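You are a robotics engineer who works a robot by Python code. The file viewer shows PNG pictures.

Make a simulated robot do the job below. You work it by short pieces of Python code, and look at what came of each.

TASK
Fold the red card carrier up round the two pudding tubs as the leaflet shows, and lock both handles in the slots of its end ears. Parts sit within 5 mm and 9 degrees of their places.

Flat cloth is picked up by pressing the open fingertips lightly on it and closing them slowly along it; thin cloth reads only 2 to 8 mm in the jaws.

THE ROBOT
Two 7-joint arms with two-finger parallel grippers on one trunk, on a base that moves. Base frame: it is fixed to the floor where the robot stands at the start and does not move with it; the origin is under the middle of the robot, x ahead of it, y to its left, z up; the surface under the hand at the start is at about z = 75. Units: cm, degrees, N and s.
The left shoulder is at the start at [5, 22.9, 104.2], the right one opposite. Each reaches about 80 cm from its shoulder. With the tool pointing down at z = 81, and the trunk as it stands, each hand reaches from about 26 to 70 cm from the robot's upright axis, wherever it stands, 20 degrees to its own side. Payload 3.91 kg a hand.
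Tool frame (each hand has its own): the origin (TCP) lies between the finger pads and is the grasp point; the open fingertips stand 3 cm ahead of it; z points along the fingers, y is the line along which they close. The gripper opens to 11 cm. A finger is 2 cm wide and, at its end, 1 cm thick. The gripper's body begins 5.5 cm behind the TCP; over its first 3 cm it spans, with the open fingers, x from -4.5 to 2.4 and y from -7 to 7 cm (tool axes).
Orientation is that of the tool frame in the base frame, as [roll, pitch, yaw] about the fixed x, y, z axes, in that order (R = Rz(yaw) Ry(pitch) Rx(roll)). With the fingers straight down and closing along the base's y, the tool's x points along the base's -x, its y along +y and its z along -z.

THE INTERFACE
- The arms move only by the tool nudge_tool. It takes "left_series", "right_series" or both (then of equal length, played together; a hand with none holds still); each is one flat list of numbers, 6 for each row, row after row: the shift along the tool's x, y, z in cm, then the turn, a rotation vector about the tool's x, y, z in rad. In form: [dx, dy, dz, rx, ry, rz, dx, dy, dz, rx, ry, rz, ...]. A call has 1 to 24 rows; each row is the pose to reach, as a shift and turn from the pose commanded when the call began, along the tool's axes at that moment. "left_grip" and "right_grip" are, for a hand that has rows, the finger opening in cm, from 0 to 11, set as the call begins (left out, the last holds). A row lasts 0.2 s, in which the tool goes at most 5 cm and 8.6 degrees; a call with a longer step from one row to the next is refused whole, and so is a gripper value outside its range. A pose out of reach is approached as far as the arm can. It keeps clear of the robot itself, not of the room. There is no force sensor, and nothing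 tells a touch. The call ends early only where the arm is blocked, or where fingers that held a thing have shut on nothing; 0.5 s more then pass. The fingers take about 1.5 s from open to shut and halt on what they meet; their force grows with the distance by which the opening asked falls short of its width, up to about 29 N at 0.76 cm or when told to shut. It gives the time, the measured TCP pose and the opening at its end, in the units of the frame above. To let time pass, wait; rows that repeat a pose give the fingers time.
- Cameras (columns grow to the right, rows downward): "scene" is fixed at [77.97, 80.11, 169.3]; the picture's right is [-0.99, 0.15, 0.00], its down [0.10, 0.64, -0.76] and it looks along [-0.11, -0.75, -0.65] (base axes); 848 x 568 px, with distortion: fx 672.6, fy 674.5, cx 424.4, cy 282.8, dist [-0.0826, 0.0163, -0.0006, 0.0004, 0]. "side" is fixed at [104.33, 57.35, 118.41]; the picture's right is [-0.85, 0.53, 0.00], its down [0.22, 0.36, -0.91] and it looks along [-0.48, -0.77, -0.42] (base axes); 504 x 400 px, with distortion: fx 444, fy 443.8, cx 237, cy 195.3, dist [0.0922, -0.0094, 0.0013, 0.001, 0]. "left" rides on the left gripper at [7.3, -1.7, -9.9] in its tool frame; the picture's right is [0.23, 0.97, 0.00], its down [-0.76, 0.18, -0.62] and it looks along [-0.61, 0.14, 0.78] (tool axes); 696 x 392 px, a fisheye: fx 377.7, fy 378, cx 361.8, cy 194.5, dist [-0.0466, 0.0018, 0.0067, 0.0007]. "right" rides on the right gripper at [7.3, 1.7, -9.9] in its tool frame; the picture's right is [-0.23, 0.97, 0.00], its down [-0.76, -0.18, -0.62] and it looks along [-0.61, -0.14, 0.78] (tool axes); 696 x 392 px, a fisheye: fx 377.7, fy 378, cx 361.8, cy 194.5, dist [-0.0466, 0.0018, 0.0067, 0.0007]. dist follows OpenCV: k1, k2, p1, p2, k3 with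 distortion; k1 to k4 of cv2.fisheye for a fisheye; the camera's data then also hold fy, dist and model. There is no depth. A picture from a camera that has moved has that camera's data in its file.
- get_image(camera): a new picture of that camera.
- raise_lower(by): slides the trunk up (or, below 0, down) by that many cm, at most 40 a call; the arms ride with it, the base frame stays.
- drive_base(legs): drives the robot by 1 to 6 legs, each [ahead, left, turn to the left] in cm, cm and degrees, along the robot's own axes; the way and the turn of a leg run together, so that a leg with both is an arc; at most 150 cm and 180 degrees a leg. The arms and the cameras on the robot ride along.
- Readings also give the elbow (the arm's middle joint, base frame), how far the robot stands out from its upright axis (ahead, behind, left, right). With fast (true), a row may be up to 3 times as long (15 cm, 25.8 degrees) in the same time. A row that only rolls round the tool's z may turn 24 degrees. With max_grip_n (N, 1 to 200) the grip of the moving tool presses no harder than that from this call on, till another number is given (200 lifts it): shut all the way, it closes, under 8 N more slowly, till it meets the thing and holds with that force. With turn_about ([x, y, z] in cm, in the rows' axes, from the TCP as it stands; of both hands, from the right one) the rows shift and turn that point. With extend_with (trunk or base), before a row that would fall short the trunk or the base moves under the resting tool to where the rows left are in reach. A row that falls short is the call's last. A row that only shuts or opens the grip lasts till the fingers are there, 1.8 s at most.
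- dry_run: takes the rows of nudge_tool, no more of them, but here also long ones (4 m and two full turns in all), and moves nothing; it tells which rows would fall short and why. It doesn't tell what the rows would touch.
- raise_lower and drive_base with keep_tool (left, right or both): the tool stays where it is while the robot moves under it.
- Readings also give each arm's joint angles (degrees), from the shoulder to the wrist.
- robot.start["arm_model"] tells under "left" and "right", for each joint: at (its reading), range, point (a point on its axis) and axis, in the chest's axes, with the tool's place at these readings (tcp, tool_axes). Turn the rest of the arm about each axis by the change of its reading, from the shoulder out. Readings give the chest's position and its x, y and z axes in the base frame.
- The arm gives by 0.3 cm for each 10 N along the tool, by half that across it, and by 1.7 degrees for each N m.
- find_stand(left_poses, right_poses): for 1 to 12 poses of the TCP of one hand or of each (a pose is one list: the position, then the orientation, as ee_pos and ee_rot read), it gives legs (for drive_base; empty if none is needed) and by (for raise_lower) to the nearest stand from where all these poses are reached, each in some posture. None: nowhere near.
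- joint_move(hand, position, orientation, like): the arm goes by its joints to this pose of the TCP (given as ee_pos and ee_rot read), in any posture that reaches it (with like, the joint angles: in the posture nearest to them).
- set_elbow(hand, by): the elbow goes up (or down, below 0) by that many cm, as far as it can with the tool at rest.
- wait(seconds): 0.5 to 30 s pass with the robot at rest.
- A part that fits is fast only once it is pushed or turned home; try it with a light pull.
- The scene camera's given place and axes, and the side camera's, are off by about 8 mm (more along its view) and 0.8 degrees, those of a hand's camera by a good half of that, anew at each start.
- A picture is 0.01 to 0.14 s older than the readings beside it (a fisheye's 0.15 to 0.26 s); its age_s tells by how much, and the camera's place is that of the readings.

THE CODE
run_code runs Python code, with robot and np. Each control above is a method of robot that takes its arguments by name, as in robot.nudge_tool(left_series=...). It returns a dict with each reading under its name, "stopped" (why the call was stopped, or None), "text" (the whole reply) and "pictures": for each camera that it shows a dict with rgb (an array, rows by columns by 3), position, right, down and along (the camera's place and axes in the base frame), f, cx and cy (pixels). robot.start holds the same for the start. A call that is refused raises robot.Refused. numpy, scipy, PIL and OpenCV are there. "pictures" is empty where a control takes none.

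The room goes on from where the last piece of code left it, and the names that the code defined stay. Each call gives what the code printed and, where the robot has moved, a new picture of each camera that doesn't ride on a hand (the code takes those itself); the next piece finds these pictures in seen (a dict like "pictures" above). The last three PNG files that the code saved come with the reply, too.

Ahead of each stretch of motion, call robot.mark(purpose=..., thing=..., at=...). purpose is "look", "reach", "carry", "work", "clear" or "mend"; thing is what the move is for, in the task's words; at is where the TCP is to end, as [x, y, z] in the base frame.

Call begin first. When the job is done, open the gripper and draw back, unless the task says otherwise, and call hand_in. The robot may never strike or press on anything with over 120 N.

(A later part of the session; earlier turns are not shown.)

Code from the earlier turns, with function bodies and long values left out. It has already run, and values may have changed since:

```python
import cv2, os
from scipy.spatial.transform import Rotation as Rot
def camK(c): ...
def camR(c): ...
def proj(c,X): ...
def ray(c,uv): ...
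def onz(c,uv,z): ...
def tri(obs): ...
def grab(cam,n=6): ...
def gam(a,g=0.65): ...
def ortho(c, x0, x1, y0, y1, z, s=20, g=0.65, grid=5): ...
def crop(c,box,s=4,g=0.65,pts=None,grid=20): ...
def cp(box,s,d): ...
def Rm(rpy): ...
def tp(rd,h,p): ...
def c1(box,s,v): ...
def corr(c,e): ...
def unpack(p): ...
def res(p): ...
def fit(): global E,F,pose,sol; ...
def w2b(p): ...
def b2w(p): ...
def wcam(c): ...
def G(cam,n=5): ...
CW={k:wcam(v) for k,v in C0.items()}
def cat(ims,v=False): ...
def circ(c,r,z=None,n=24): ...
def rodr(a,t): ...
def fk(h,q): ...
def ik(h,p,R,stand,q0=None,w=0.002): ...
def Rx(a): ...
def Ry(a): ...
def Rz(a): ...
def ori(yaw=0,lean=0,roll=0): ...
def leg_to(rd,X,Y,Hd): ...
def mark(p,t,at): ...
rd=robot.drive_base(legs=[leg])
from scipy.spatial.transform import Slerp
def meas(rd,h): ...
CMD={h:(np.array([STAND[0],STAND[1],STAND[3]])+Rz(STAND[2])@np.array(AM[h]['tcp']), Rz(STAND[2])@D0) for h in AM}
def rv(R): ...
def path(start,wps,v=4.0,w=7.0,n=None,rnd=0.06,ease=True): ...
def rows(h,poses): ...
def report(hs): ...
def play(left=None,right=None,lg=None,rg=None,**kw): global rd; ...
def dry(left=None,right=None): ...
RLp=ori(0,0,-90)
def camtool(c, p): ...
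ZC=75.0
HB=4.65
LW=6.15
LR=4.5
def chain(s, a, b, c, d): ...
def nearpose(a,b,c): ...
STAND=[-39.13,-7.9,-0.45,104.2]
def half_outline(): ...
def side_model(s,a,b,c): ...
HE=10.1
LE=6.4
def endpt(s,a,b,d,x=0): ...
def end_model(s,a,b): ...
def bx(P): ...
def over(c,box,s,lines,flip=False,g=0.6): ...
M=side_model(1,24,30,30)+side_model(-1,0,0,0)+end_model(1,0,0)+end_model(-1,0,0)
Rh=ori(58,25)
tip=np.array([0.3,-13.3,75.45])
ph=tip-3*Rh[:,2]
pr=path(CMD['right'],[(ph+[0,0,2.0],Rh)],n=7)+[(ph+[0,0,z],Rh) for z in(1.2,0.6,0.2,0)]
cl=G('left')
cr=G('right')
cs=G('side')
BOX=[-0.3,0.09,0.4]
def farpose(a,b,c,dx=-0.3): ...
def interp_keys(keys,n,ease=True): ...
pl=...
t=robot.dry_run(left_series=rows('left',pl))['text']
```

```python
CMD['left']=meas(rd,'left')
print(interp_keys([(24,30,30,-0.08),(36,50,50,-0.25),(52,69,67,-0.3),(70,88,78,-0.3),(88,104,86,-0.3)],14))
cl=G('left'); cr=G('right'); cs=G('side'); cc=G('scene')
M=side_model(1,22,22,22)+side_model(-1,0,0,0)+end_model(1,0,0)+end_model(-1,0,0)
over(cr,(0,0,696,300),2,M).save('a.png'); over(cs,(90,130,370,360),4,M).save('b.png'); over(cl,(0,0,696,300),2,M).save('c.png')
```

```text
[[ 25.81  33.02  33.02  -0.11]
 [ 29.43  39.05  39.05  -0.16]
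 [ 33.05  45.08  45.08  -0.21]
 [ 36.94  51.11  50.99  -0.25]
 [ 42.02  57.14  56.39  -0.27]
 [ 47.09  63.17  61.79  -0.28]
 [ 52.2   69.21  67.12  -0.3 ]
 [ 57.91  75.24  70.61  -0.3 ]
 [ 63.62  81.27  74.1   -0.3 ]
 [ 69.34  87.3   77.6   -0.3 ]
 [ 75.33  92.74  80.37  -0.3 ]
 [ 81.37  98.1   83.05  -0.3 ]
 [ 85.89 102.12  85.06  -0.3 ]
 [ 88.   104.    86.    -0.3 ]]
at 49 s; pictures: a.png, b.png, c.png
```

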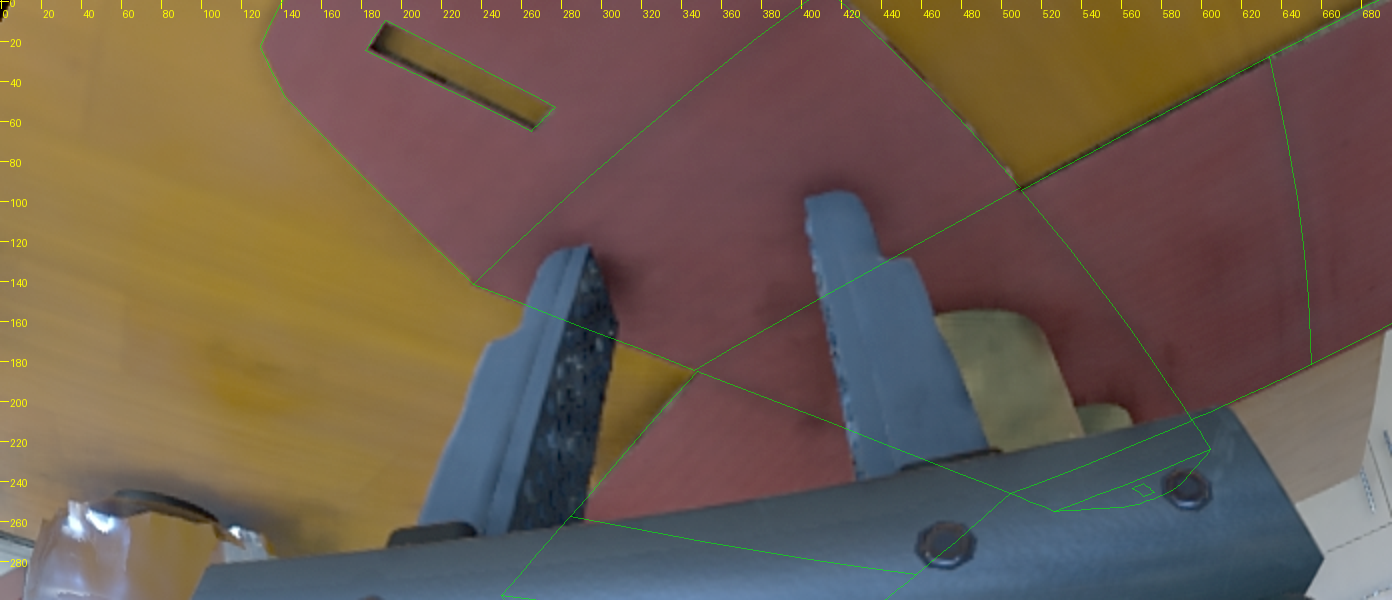

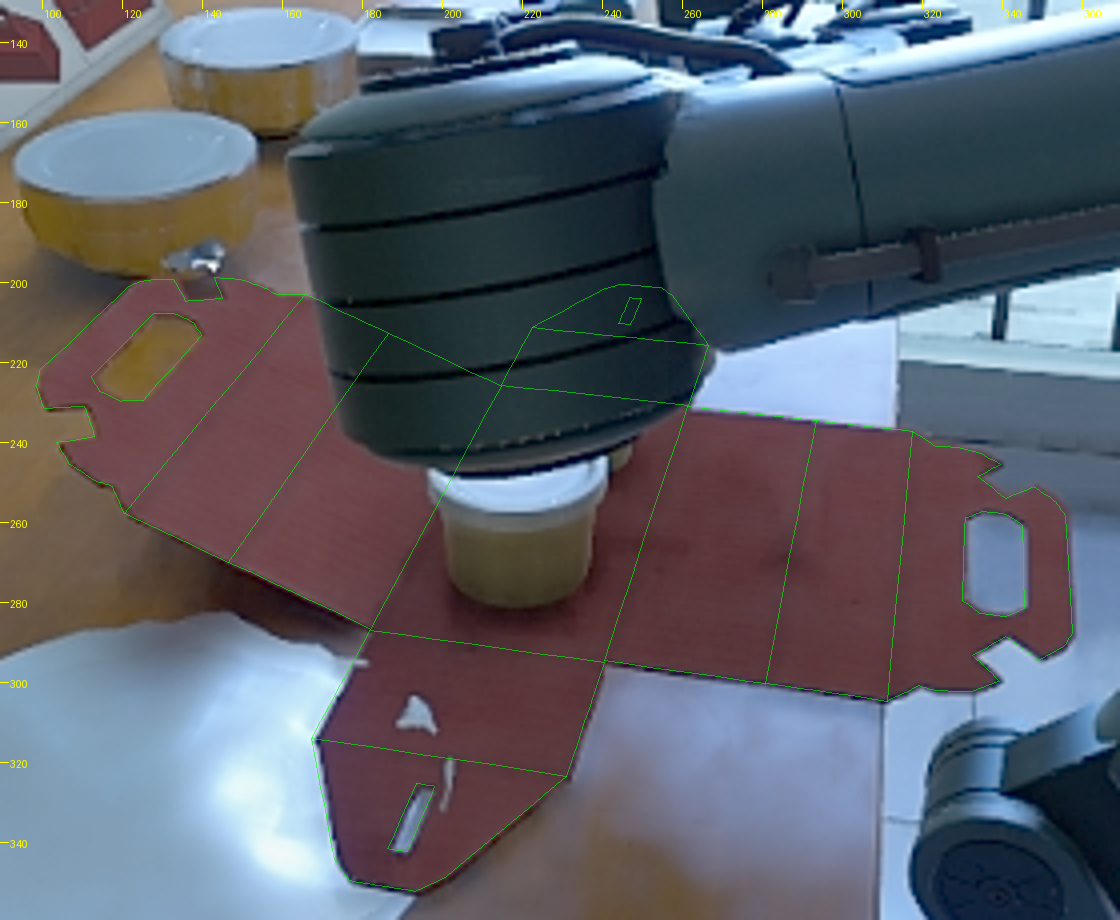

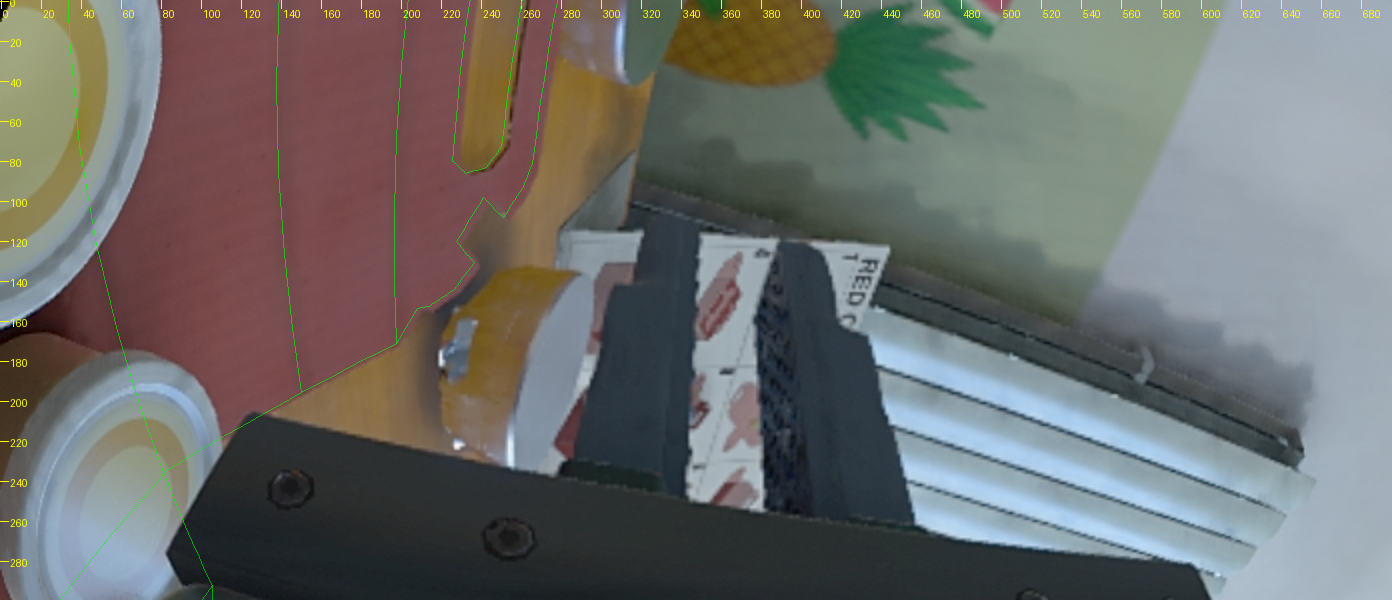

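```python
from scipy.spatial import cKDTree
def boxpts(x,y,z,st=0.4):
    g=[np.linspace(a,b,max(2,int(abs(b-a)/st)+1)) for a,b in(x,y,z)]
    X,Y,Z=np.meshgrid(*g,indexing='ij'); m=np.zeros(X.shape,bool); m[[0,-1]]=1; m[:,[0,-1]]=1; m[:,:,[0,-1]]=1
    return np.c_[X[m],Y[m],Z[m]]
def sph(c,r,n=150):
    i=np.arange(n)+.5; ph=np.arccos(1-2*i/n); th=np.pi*(1+5**.5)*i
    return np.array(c)+r*np.c_[np.cos(th)*np.sin(ph),np.sin(th)*np.sin(ph),np.cos(ph)]
def gparts(h,w):
    s=1 if h=='left' else -1; o={}
    for nm,k in(('f+',1),('f-',-1)):
        o[nm]=np.vstack([boxpts((-1,1),(k*w/2,k*(w/2+1)),(1,3),.25),boxpts((-1.1,1.1),(k*w/2,k*(w/2+1.6)),(-5.5,1),.3)])
    o['body']=np.vstack([boxpts((-2.4,2.4),(-7,7),(-11,-5.5),.8),boxpts((-4.5,-2.4),(-2.2,2.2),(-10.5,-5.5),.8)])
    o['cam']=sph((8.2,-1.9*s,-11),2.4); o['wrist']=np.vstack([sph((0,0,-13.5),4.5),sph((0,0,-19),5.8)])
    return o
def gworld(h,pose,w): return {k:v@pose[1].T+pose[0] for k,v in gparts(h,w).items()}
def inpoly(poly,pts): 
    P=np.array(poly,np.float32).reshape(-1,1,2); return np.array([cv2.pointPolygonTest(P,(float(a),float(b)),False)>=0 for a,b in pts])
_ho=half_outline(); _ho=_ho+[(d,-y) for d,y in _ho[::-1]]
_hh=[(2.55,3.05),(3.25,3.75),(4.25,3.75),(4.95,3.05)]; _hh=_hh+[(d,-y) for d,y in _hh[::-1]]
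_g=np.array([(d,y) for d in np.arange(0,6.76,.25) for y in np.arange(-10,10.01,.25)]); HP=_g[inpoly(_ho,_g)&~inpoly(_hh,_g)]
_eo=[(0,4.67),(5.4,1.9),(6.2,1.1)]; _eo=_eo+[(d,-x) for d,x in _eo[::-1]]
_g=np.array([(d,x) for d in np.arange(0,6.21,.2) for x in np.arange(-4.6,4.61,.2)]); EP=_g[inpoly(_eo,_g)&~((abs(_g[:,1])<.3)&(_g[:,0]>1.45)&(_g[:,0]<4.59))]
def side_cloud(s,a,b,c):
    u=lambda t:np.array([s*np.cos(np.radians(t)),0,np.sin(np.radians(t))]); Y=np.array([0,1.,0])
    P0=np.array([s*HB,0,ZC+.07]); P1=P0+LW*u(a); P2=P1+LR*u(b); ys=np.arange(-10,10.01,.25)
    def rect(P,t,L): D,YY=np.meshgrid(np.arange(0,L,.25),ys); return P+D.reshape(-1,1)*u(t)+YY.reshape(-1,1)*Y
    return bx(np.vstack([rect(P0,a,LW),rect(P1,b,LR),P2+HP[:,:1]*u(c)+HP[:,1:]*Y]))
def end_cloud(s,a,b):
    u=lambda t:np.array([0,s*np.cos(np.radians(t)),np.sin(np.radians(t))]); X=np.array([1.,0,0])
    P0=np.array([0,s*HE,ZC+.07]); P1=P0+LE*u(a); D,XX=np.meshgrid(np.arange(0,LE,.25),np.linspace(-4.67,4.67,38))
    return bx(np.vstack([P0+D.reshape(-1,1)*u(a)+XX.reshape(-1,1)*X,P1+EP[:,:1]*u(b)+EP[:,1:]*X]))
for nm,a_,b_ in[('bowlA',(199,372),None),('bowlB',(249,298),(20,209)),('bowlC',(352,255),(124,167)),('grey',(472,235),(223,144))]:
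    print(nm,onz(CW['scene'],[a_],80.6)[0], tri([(CW['scene'],a_),(CW['side'],b_)])[0] if b_ else '')
CYL=[(28.9,21.2,6.7,81),(36.8,1.8,6.7,81),(28.7,-21.3,6.7,81),(10.5,-41.5,6.7,82),(-0.3,4.85,3.75,80.3),(-0.3,-4.85,3.75,80.3)]
def dcyl(P,c): 
    r=np.hypot(P[:,0]-c[0],P[:,1]-c[1])-c[2]; z=P[:,2]-c[3]; return np.where((r>0)&(z>0),np.hypot(r,z),np.maximum(r,z)).min()
def dtable(P):
    x=(-15.4-0.045*P[:,1])-P[:,0]; z=P[:,2]-75; return np.where((x>0)&(z>0),np.hypot(x,z),np.maximum(x,z)).min()
def clear(h,pose,w,cloud=None):
    Gp=gworld(h,pose,w); A=np.vstack(list(Gp.values())); o='table f %.1f body %.1f cam %.1f wr %.1f | bowls %.1f tubs %.1f'%(min(dtable(Gp['f+']),dtable(Gp['f-'])),dtable(Gp['body']),dtable(Gp['cam']),dtable(Gp['wrist']),min(dcyl(A,c) for c in CYL[:4]),min(dcyl(A,c) for c in CYL[4:]))
    if cloud is not None:
        T=cKDTree(cloud); o+=' | card '+' '.join('%s %.1f'%(k,T.query(v)[0].min()) for k,v in Gp.items())
    return o
def Lside(a,b,c,ch,dl,d=2.4,y=4.8,off=0):
    R=Ry(90-ch)@ori(-90,90-dl); tip=bx(chain(1,a,b,c,d)+[0,y,0.07]); return (tip-3*R[:,2]+off*R[:,1],R)
cloud=side_cloud(1,22,22,22)
for ch,dl,d,y,off,w in[(60,25,3,6.3,.6,5.5),(65,28,3,6.3,.8,6),(70,28,3,6.3,1,7),(70,25,3,6.5,1,7),(75,25,3,6.5,1,8)]:
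    P_=Lside(22,22,22,ch,dl,d,y,off); q,e,ps=ik('left',*P_,STAND,[80,30,-90,60,60,-60,-20]); print((ch,dl,d,y,off,w),clear('left',P_,w,cloud),q.round(),round(e,2))
    print('    pre',clear('left',(P_[0]+[0,5,0],P_[1]),w,cloud))
```

```text
bowlA [29.01 21.16 80.6 ] 
bowlB [36.42  1.85 80.6 ] [36.27  2.33 81.29]
bowlC [ 28.44 -21.    80.6 ] [ 27.63 -20.06  81.63]
grey [ 11.1 -42.2  80.6] [ 10.58 -41.32  81.35]
(60, 25, 3, 6.3, 0.6, 5.5) table f 2.2 body 2.6 cam 2.1 wr 6.4 | bowls -2.0 tubs 10.5 | card f+ 2.0 f- 1.1 body 6.3 cam 10.1 wrist 9.9 [ 62.  24. -46.  34. 118. -98. -66.] 0.0
    pre table f 2.2 body 2.6 cam 2.1 wr 6.4 | bowls -2.4 tubs 12.0 | card f+ 4.1 f- 2.3 body 10.7 cam 15.1 wrist 14.4
(65, 28, 3, 6.3, 0.8, 6) table f 2.4 body 3.6 cam 2.7 wr 7.4 | bowls -1.2 tubs 10.4 | card f+ 2.2 f- 1.0 body 6.4 cam 10.3 wrist 9.9 [ 63.  26. -48.  38. 117. -96. -69.] 0.0
    pre table f 2.4 body 3.6 cam 2.7 wr 7.4 | bowls -2.4 tubs 12.0 | card f+ 4.4 f- 2.2 body 10.7 cam 15.2 wrist 14.4
(70, 28, 3, 6.3, 1, 7) table f 2.5 body 4.2 cam 2.5 wr 7.6 | bowls -1.0 tubs 10.1 | card f+ 2.5 f- 1.0 body 6.3 cam 10.3 wrist 9.9 [ 61.  27. -48.  42. 117. -92. -71.] 0.0
    pre table f 2.5 body 4.2 cam 2.5 wr 7.6 | bowls -1.8 tubs 11.7 | card f+ 4.9 f- 2.1 body 10.6 cam 15.2 wrist 14.4
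(70, 25, 3, 6.5, 1, 7) table f 2.5 body 3.8 cam 1.7 wr 6.9 | bowls -1.2 tubs 10.1 | card f+ 2.6 f- 1.0 body 6.3 cam 10.4 wrist 10.0 [ 60.  28. -47.  42. 119. -92. -72.] 0.0
    pre table f 2.5 body 3.8 cam 1.7 wr 6.9 | bowls -2.2 tubs 11.7 | card f+ 5.0 f- 2.3 body 10.7 cam 15.3 wrist 14.6
(75, 25, 3, 6.5, 1, 8) table f 2.8 body 4.5 cam 1.6 wr 7.2 | bowls -0.8 tubs 9.6 | card f+ 2.7 f- 1.1 body 6.2 cam 10.4 wrist 10.0 [ 58.  30. -46.  47. 119. -89. -75.] 0.0
    pre table f 2.8 body 4.5 cam 1.6 wr 7.2 | bowls -1.5 tubs 11.3 | card f+ 5.4 f- 2.2 body 10.7 cam 15.3 wrist 14.5
at 49 s; pictures: none, as the robot has not moved
```

```python
CYL=[(28.3,21.5,6.8,81.6),(36.3,2.3,6.8,81.6),(27.6,-20.1,6.8,81.7),(10.6,-41.3,6.8,81.6),(-0.3,4.85,3.75,80.3),(-0.3,-4.85,3.75,80.3)]
DL=38
def Lgrip(a,b,c,ch=None,w=0,gap=0,dl=DL):
    # outer pad's point 3 cm behind the tip meets the horn; w = opening, gap = distance under the card
    ch=c if ch is None else ch; R=Rz(BOX[2])@Ry(90-ch)@ori(-90,90-dl)
    E_=bx(chain(1,a,b,c,1.45+3*np.sin(np.radians(DL)))+[0,5.9+3*np.cos(np.radians(DL)),0.07])
    n=np.array([np.sin(np.radians(c)),0,-np.cos(np.radians(c))])
    return (E_+gap*n-w/2*R[:,1],R)
for ch,w,gap,dl in[(62,6,1.4,38),(68,6.5,1.4,38),(68,6.5,1.4,45)]:
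    P_=Lgrip(22,22,22,ch,w,gap,dl); q,e,ps=ik('left',*P_,STAND,[80,30,-90,60,60,-60,-20]); print((ch,w,gap),clear('left',P_,w,cloud),q.round(),round(e,2))
    for k in(1,2,3,5):
        Q=(P_[0]-k*P_[1][:,2],P_[1]); print('    pre',k,clear('left',Q,w,cloud),round(ik('left',*Q,STAND,q)[1],2))
```

```text
(62, 6, 1.4) table f 1.2 body 3.4 cam 4.2 wr 8.3 | bowls -0.6 tubs 7.0 | card f+ 0.8 f- 1.5 body 4.7 cam 9.9 wrist 8.4 [ 62.  31. -56.  51. 117. -94. -60.] 0.0
    pre 1 table f 1.7 body 4.0 cam 4.7 wr 8.8 | bowls -0.6 tubs 7.5 | card f+ 0.8 f- 1.9 body 5.7 cam 10.8 wrist 9.4 0.0
    pre 2 table f 2.3 body 4.5 cam 5.3 wr 9.4 | bowls -0.6 tubs 8.0 | card f+ 0.8 f- 2.3 body 6.7 cam 11.7 wrist 10.4 0.0
    pre 3 table f 2.8 body 5.1 cam 5.8 wr 9.9 | bowls -0.5 tubs 8.6 | card f+ 0.8 f- 2.7 body 7.7 cam 12.6 wrist 11.4 0.0
    pre 5 table f 3.9 body 6.2 cam 6.9 wr 11.0 | bowls -0.4 tubs 9.9 | card f+ 1.6 f- 3.5 body 9.7 cam 14.4 wrist 13.4 0.0
(68, 6.5, 1.4) table f 1.2 body 4.0 cam 3.8 wr 8.4 | bowls -0.0 tubs 6.5 | card f+ 0.7 f- 1.2 body 4.6 cam 9.8 wrist 8.4 [ 61.  34. -57.  58. 117. -89. -62.] 0.0
    pre 1 table f 1.7 body 4.5 cam 4.4 wr 9.0 | bowls 0.0 tubs 6.9 | card f+ 0.7 f- 1.7 body 5.6 cam 10.7 wrist 9.4 0.0
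    pre 2 table f 2.3 body 5.1 cam 5.0 wr 9.6 | bowls 0.1 tubs 7.4 | card f+ 0.7 f- 2.1 body 6.6 cam 11.6 wrist 10.4 0.0
    pre 3 table f 2.9 body 5.7 cam 5.5 wr 10.2 | bowls 0.1 tubs 7.9 | card f+ 0.7 f- 2.6 body 7.6 cam 12.5 wrist 11.3 0.0
    pre 5 table f 4.0 body 6.8 cam 6.7 wr 11.3 | bowls 0.2 tubs 9.1 | card f+ 1.5 f- 3.5 body 9.6 cam 14.3 wrist 13.3 0.0
(68, 6.5, 1.4) table f 1.0 body 4.6 cam 5.4 wr 9.6 | bowls 0.6 tubs 6.5 | card f+ 0.7 f- 1.1 body 4.6 cam 10.0 wrist 8.4 [ 64.  33. -61.  58. 114. -91. -60.] 0.0
    pre 1 table f 1.7 body 5.3 cam 6.0 wr 10.3 | bowls 0.6 tubs 6.9 | card f+ 0.7 f- 1.6 body 5.6 cam 10.9 wrist 9.3 0.0
    pre 2 table f 2.3 body 5.9 cam 6.7 wr 10.9 | bowls 0.6 tubs 7.4 | card f+ 0.7 f- 2.1 body 6.6 cam 11.8 wrist 10.3 0.0
    pre 3 table f 3.0 body 6.6 cam 7.4 wr 11.6 | bowls 0.6 tubs 7.9 | card f+ 0.7 f- 2.6 body 7.6 cam 12.7 wrist 11.3 0.0
    pre 5 table f 4.3 body 7.9 cam 8.7 wr 12.9 | bowls 1.3 tubs 9.2 | card f+ 1.4 f- 3.6 body 9.6 cam 14.5 wrist 13.3 0.0
at 49 s; pictures: none, as the robot has not moved
```

```python
def Lgrip(a,b,c,ch=None,w=0,gap=0,dl=DL,yaw=0):
    ch=c if ch is None else ch; R=Rz(BOX[2]+yaw)@Ry(90-ch)@ori(-90,90-dl)
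    E_=bx(chain(1,a,b,c,1.45+3*np.sin(np.radians(DL)))+[0,5.9+3*np.cos(np.radians(DL)),0.07])
    n=np.array([np.sin(np.radians(c)),0,-np.cos(np.radians(c))])
    return (E_+gap*n-w/2*R[:,1],R)
for ch,w,gap,dl,yaw in[(65,6.5,1.4,38,20),(68,6.5,1.4,38,25),(68,7,1.4,35,25),(65,7,1.4,33,30)]:
    P_=Lgrip(22,22,22,ch,w,gap,dl,yaw); P_=(P_[0]+[-0.6,0,-0.25],P_[1]); q,e,ps=ik('left',*P_,STAND,[80,30,-90,60,60,-60,-20]); print((ch,w,gap),clear('left',P_,w,cloud),q.round(),round(e,2))
    for k in(1.5,3,5):
        Q=(P_[0]-k*P_[1][:,2],P_[1]); print('    pre',k,clear('left',Q,w,cloud),round(ik('left',*Q,STAND,q)[1],2))
```

```text
(65, 6.5, 1.4) table f 0.9 body 3.5 cam 3.8 wr 8.2 | bowls 2.5 tubs 6.3 | card f+ 0.5 f- 1.2 body 3.8 cam 8.1 wrist 7.6 [ 55.  44. -58.  77. 117. -67. -42.] 0.0
    pre 1.5 table f 1.8 body 4.4 cam 4.7 wr 9.0 | bowls 2.5 tubs 6.6 | card f+ 0.5 f- 2.0 body 5.3 cam 9.6 wrist 9.1 0.0
    pre 3 table f 2.6 body 5.2 cam 5.5 wr 9.9 | bowls 2.5 tubs 7.0 | card f+ 0.5 f- 2.7 body 6.8 cam 11.0 wrist 10.5 0.0
    pre 5 table f 3.7 body 6.3 cam 6.6 wr 11.0 | bowls 2.5 tubs 7.5 | card f+ 1.0 f- 3.8 body 8.8 cam 13.0 wrist 12.5 0.0
(68, 6.5, 1.4) table f 0.9 body 3.7 cam 3.6 wr 8.2 | bowls 3.4 tubs 6.0 | card f+ 0.5 f- 0.7 body 3.6 cam 7.4 wrist 7.3 [ 54.  47. -60.  83. 114. -58. -38.] 0.0
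    pre 1.5 table f 1.8 body 4.6 cam 4.4 wr 9.1 | bowls 3.4 tubs 6.4 | card f+ 0.5 f- 1.6 body 5.1 cam 8.9 wrist 8.8 0.0
    pre 3 table f 2.6 body 5.4 cam 5.3 wr 9.9 | bowls 3.4 tubs 6.6 | card f+ 0.5 f- 2.4 body 6.6 cam 10.4 wrist 10.3 0.0
    pre 5 table f 3.8 body 6.6 cam 6.4 wr 11.1 | bowls 3.5 tubs 7.2 | card f+ 0.9 f- 3.6 body 8.5 cam 12.3 wrist 12.3 0.0
(68, 7, 1.4) table f 1.0 body 3.5 cam 3.0 wr 7.8 | bowls 3.7 tubs 5.6 | card f+ 0.5 f- 1.1 body 3.5 cam 7.1 wrist 7.2 [ 52.  47. -58.  84. 115. -56. -39.] 0.0
    pre 1.5 table f 1.8 body 4.3 cam 3.8 wr 8.5 | bowls 3.7 tubs 6.0 | card f+ 0.5 f- 1.9 body 5.0 cam 8.5 wrist 8.7 0.0
    pre 3 table f 2.6 body 5.1 cam 4.6 wr 9.3 | bowls 3.7 tubs 6.2 | card f+ 0.5 f- 2.7 body 6.5 cam 10.0 wrist 10.2 0.0
    pre 5 table f 3.7 body 6.2 cam 5.7 wr 10.4 | bowls 3.8 tubs 6.7 | card f+ 1.0 f- 3.8 body 8.5 cam 12.0 wrist 12.2 0.0
(65, 7, 1.4) table f 1.1 body 3.2 cam 2.8 wr 7.4 | bowls 3.8 tubs 5.5 | card f+ 0.5 f- 1.3 body 3.2 cam 6.2 wrist 7.1 [ 49.  48. -57.  87. 115. -51. -34.] 0.0
    pre 1.5 table f 1.8 body 3.9 cam 3.6 wr 8.2 | bowls 3.8 tubs 6.4 | card f+ 0.5 f- 2.1 body 4.7 cam 7.7 wrist 8.6 0.0
    pre 3 table f 2.6 body 4.6 cam 4.3 wr 8.9 | bowls 3.8 tubs 6.4 | card f+ 0.5 f- 2.9 body 6.2 cam 9.2 wrist 10.0 0.0
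    pre 5 table f 3.6 body 5.6 cam 5.3 wr 9.9 | bowls 4.1 tubs 6.8 | card f+ 1.0 f- 4.0 body 8.2 cam 11.2 wrist 12.0 0.0
at 49 s; pictures: none, as the robot has not moved
```

```python
P_=Lgrip(22,22,22,65,7,1.5,36,24); Lpick=(P_[0]+[-0.5,0,-0.25],P_[1]); Rk=Lpick[1]
Lpre=(Lpick[0]-6*Rk[:,2],Rk)
mid=Slerp([0,1],Rot.from_matrix([CMD['left'][1],Rk]))(0.7).as_matrix()
pl=path(CMD['left'],[(Lpre[0]+[-2,0,5],mid),Lpre,Lpick],v=2.6,w=7.6,rnd=0.025); print(len(pl))
TR=cKDTree(np.vstack(list(gworld('right',CMD['right'],4).values())))
for P_ in pl[::2]: print(P_[0].round(1),clear('left',P_,7,cloud),'R %.1f'%TR.query(np.vstack(list(gworld('left',P_,7).values())))[0].min())
t=robot.dry_run(left_series=rows('left',pl))['text']; print(t)
```

```text
18
[ 5.2  1.5 91.6] table f 11.4 body 11.1 cam 14.8 wr 15.6 | bowls 22.5 tubs 5.8 | card f+ 15.9 f- 9.6 body 12.7 cam 17.5 wrist 18.9 R 10.2
[ 6.6  3.7 90.9] table f 10.5 body 11.6 cam 14.7 wr 17.2 | bowls 20.3 tubs 5.8 | card f+ 13.7 f- 8.5 body 12.9 cam 16.8 wrist 19.3 R 12.6
[ 8.   6.  90.2] table f 9.9 body 12.3 cam 14.5 wr 18.4 | bowls 16.9 tubs 5.7 | card f+ 11.4 f- 7.8 body 13.2 cam 16.3 wrist 19.3 R 15.0
[ 9.3  8.2 89.5] table f 9.6 body 13.2 cam 14.0 wr 18.9 | bowls 13.6 tubs 6.1 | card f+ 9.3 f- 7.5 body 13.7 cam 16.2 wrist 18.8 R 17.9
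[10.7 10.5 88.8] table f 9.8 body 14.1 cam 13.3 wr 18.8 | bowls 10.7 tubs 7.0 | card f+ 7.6 f- 7.4 body 14.1 cam 16.4 wrist 18.4 R 20.5
[12.  12.2 87.7] table f 9.7 body 14.5 cam 12.0 wr 17.7 | bowls 8.3 tubs 7.6 | card f+ 6.3 f- 7.0 body 13.7 cam 16.3 wrist 17.5 R 22.1
[12.9 12.2 85.4] table f 6.9 body 10.7 cam 9.3 wr 14.5 | bowls 6.3 tubs 7.3 | card f+ 3.7 f- 5.7 body 11.3 cam 14.6 wrist 15.2 R 22.3
[13.8 11.6 83.1] table f 3.9 body 6.4 cam 6.4 wr 10.9 | bowls 3.3 tubs 7.2 | card f+ 1.3 f- 4.2 body 8.9 cam 12.7 wrist 12.6 R 22.4
[14.3  7.9 80.6] table f 1.4 body 3.8 cam 3.9 wr 8.3 | bowls 3.1 tubs 6.3 | card f+ 0.7 f- 1.8 body 4.4 cam 8.2 wrist 8.2 R 19.7
every row is in reach
at 49 s; pictures: scene, side
```

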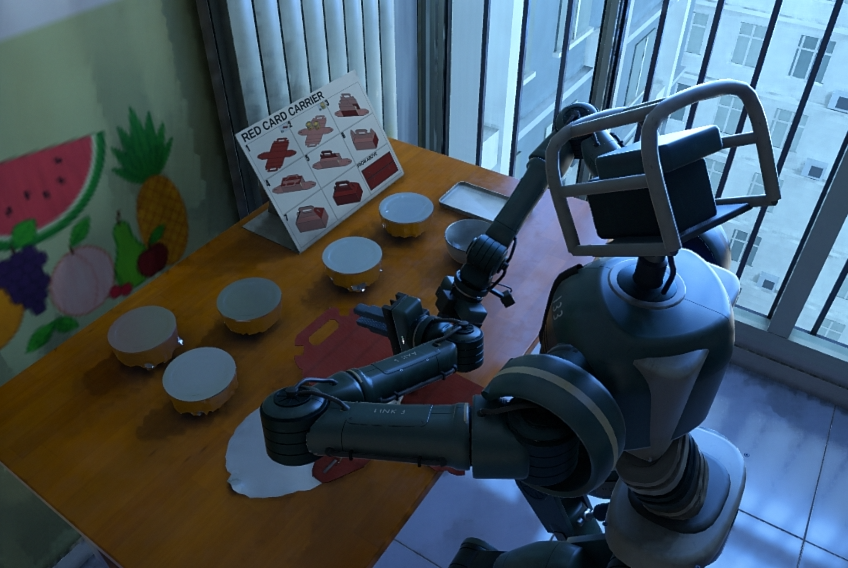

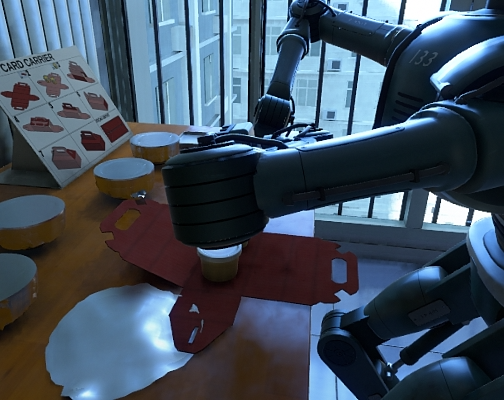

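```python
mark('mend','far handle of the carrier',Lpick[0])
play(left=pl,lg=7)
cl=G('left'); cs=G('side'); cc=G('scene')
over(cl,(0,0,696,300),2,M).save('a.png'); cat([over(cs,(60,130,260,360),3,M),over(cc,(250,270,480,490),3,M)]).save('b.png')
```

```text
left at [14.39  7.16 80.04] err [-0.   -0.01 -0.09] [-0.18 -0.05 -0.14] w 7.04 q [ 69.  49. -83.  81. 136. -51. -48.]
t 53.3 chest [-39.07  -8.04 104.15] stopped None
at 53 s; pictures: scene, side, a.png, b.png
```

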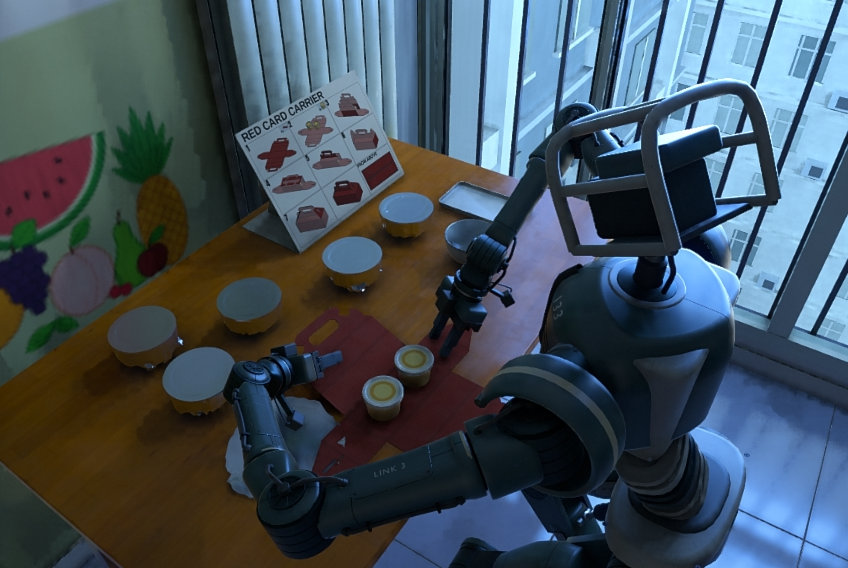

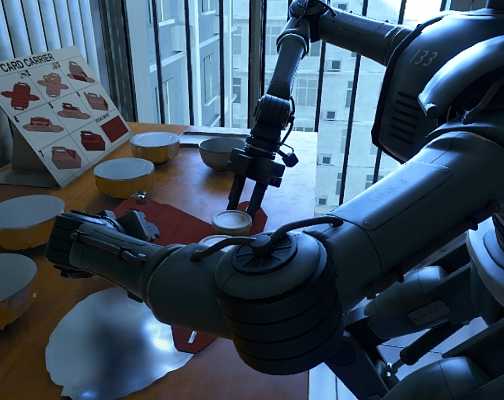

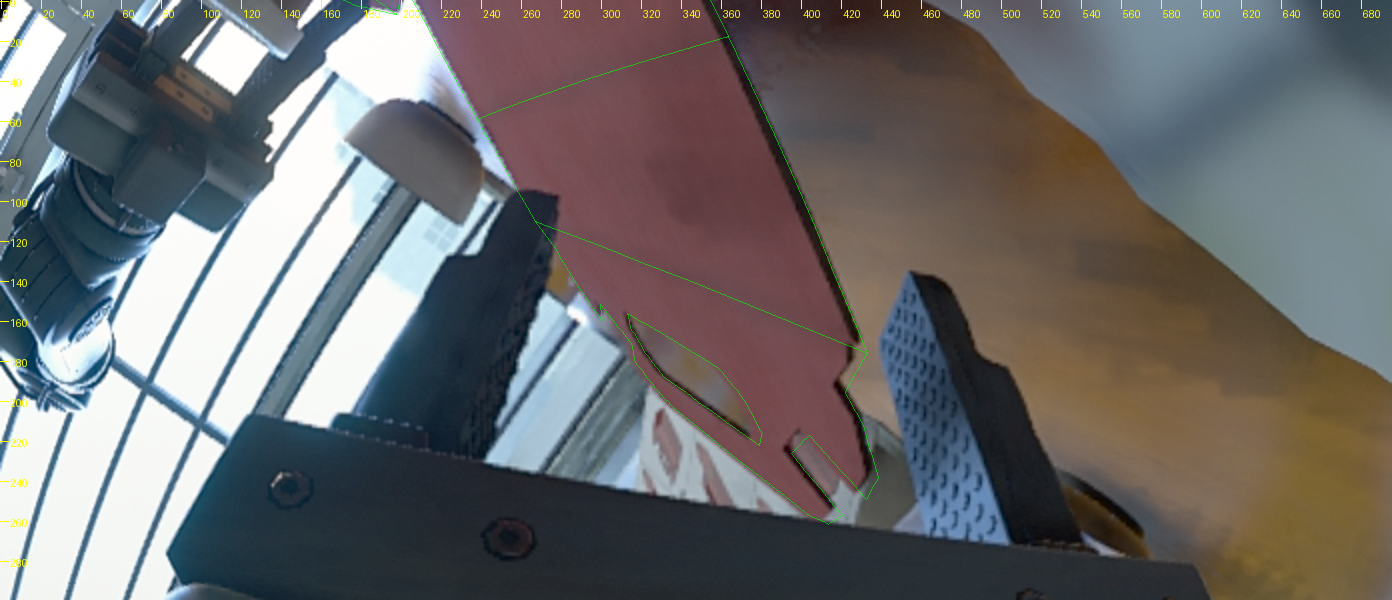

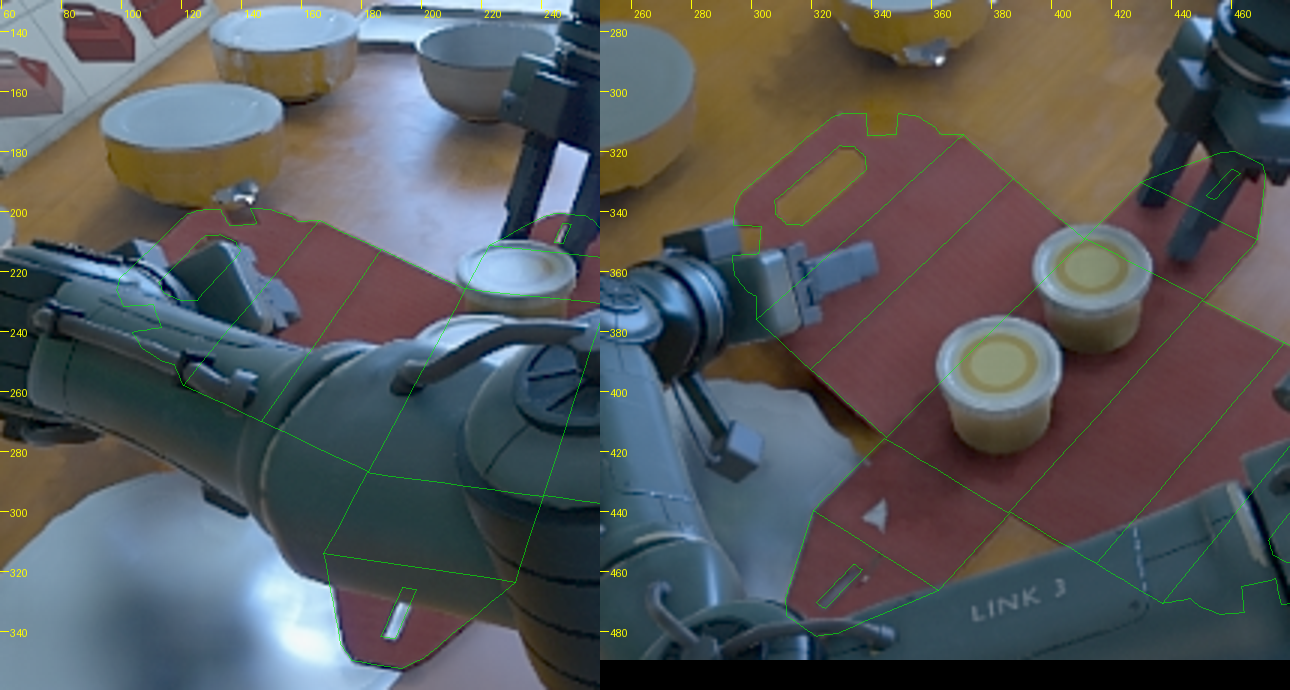

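```python
Lend=Lgrip(62,78,82)
k1=Lgrip(25,27,28,66,7,0.7,36,21); k2=Lgrip(36,43,46,73,7,0.4,37,11)
print(Lpick[0],k1[0],k2[0],Lgrip(46,60,64,81,7,0.2,38,1)[0],Lend[0])
pl=path(CMD['left'],[k1,k2,Lend],n=10,rnd=0.05)
for P_ in pl[::3]: print(P_[0].round(1),clear('left',P_,7))
t=robot.dry_run(left_series=rows('left',pl))['text']; print(t); assert 'every row' in t
mark('work','far side wall of the carrier',Lend[0])
play(left=pl)
cl=G('left'); cs=G('side'); cc=G('scene')
REST=side_model(-1,0,0,0)+end_model(1,0,0)+end_model(-1,0,0); M=side_model(1,48,62,66)+REST
over(cl,(0,0,696,300),2,M).save('a.png'); cat([over(cs,(90,100,290,330),3,M),over(cc,(270,250,500,480),3,M)]).save('b.png')
```

```text
[14.4   7.17 80.13] [14.14  7.31 82.07] [11.86  7.8  84.87] [ 8.98  8.36 86.81] [ 8.57  8.42 88.17]
[14.2  7.2 81.2] table f 2.0 body 4.5 cam 4.4 wr 8.9 | bowls 3.5 tubs 6.2
[12.5  7.7 84.1] table f 5.2 body 8.1 cam 7.3 wr 12.2 | bowls 5.3 tubs 5.3
[10.3  8.1 86.5] table f 7.9 body 11.3 cam 9.6 wr 15.0 | bowls 8.1 tubs 5.1
[ 8.6  8.4 88.2] table f 9.9 body 13.7 cam 11.4 wr 16.9 | bowls 10.5 tubs 5.9
every row is in reach
left at [ 8.54  8.4  88.08] err [-0.03 -0.01 -0.09] [-0.14 -0.38  0.01] w 7.05 q [ 77.  57. -81.  93. 132. -66. -61.]
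t 55.7 chest [-39.07  -8.02 104.12] stopped None
at 56 s; pictures: scene, side, a.png, b.png
```

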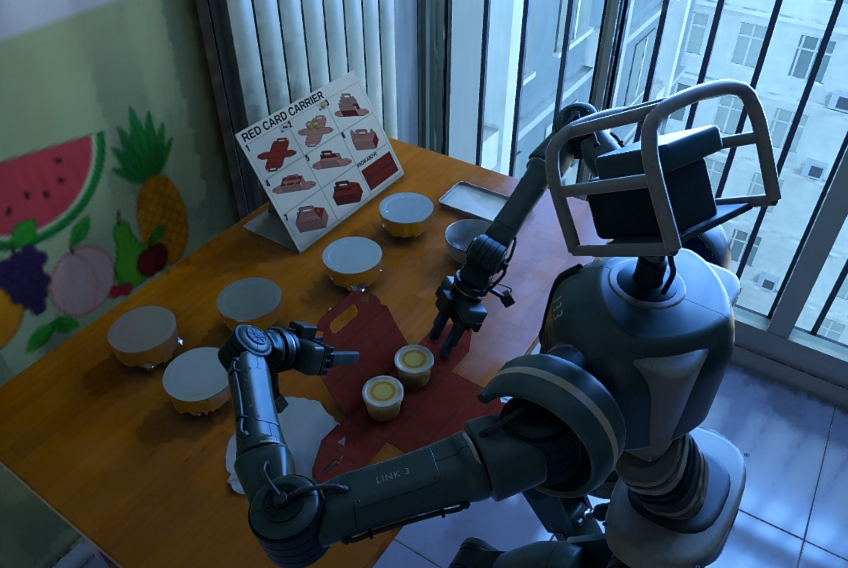

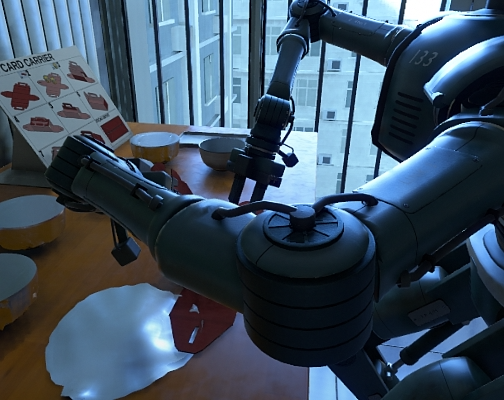

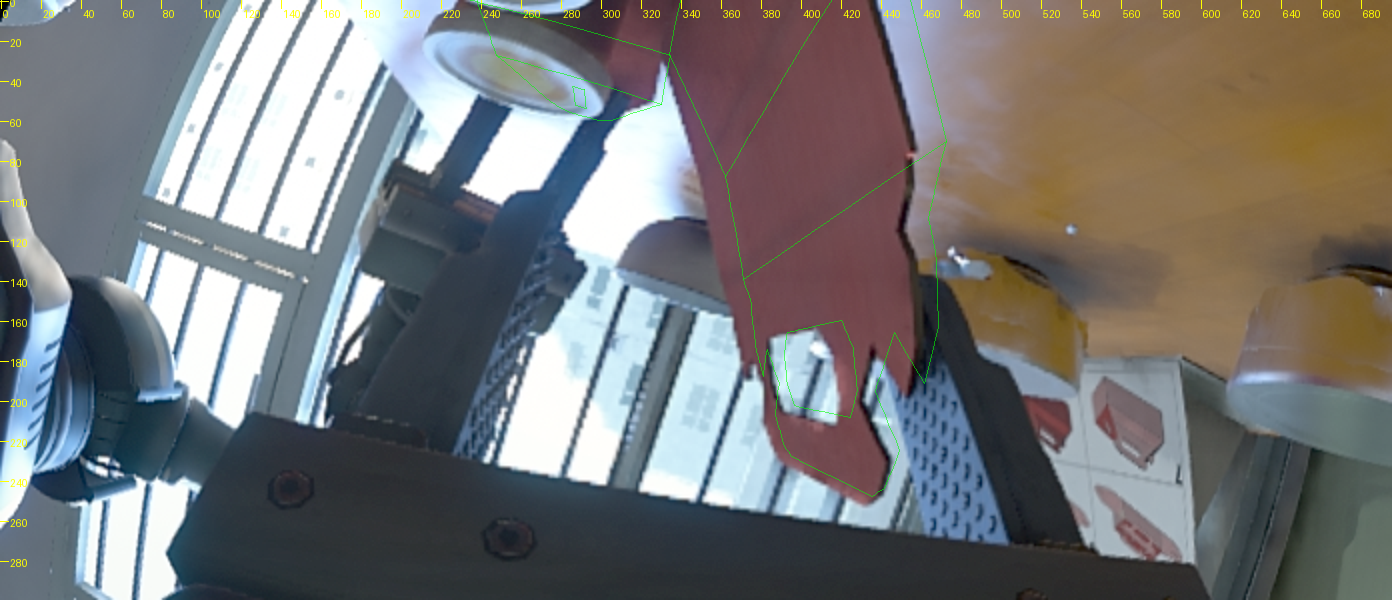

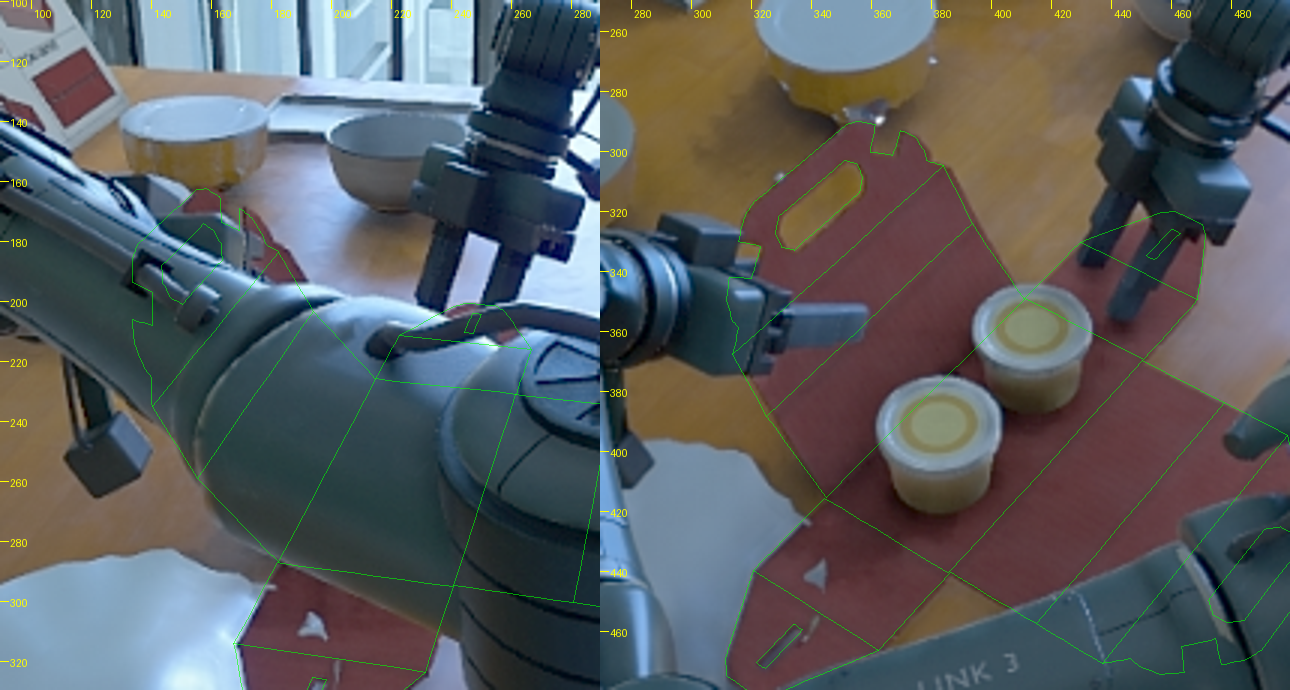

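```python
play(left=[CMD['left']],lg=0)
pl=[Lgrip(*k) for k in interp_keys([(62,78,82),(76,94,90),(91,110,96)],7)]
mark('work','far side wall of the carrier',pl[-1][0])
play(left=pl)
cl=G('left'); cs=G('side'); cc=G('scene'); cr=G('right')
M=side_model(1,91,110,96)+REST
cat([over(cl,(0,0,696,270),2,M),over(cr,(0,0,696,270),2,M)],True).save('a.png'); over(cc,(290,260,520,490),5,M).save('b.png')
```

```text
left at [ 8.49  8.44 88.24] err [-0.08  0.02  0.07] [-0.16 -0.26  0.05] w 0.17 q [ 77.  57. -81.  93. 132. -65. -61.]
t 56.8 chest [-39.08  -8.04 104.12] stopped None
left at [ 2.33  8.32 89.03] err [ 0.03 -0.06  0.3 ] [-0.22 -0.92  0.28] w 0.16 q [ 74.  70. -78. 116. 123. -51. -62.]
t 58.6 chest [-39.13  -8.05 104.13] stopped None
at 59 s; pictures: scene, side, a.png, b.png
```

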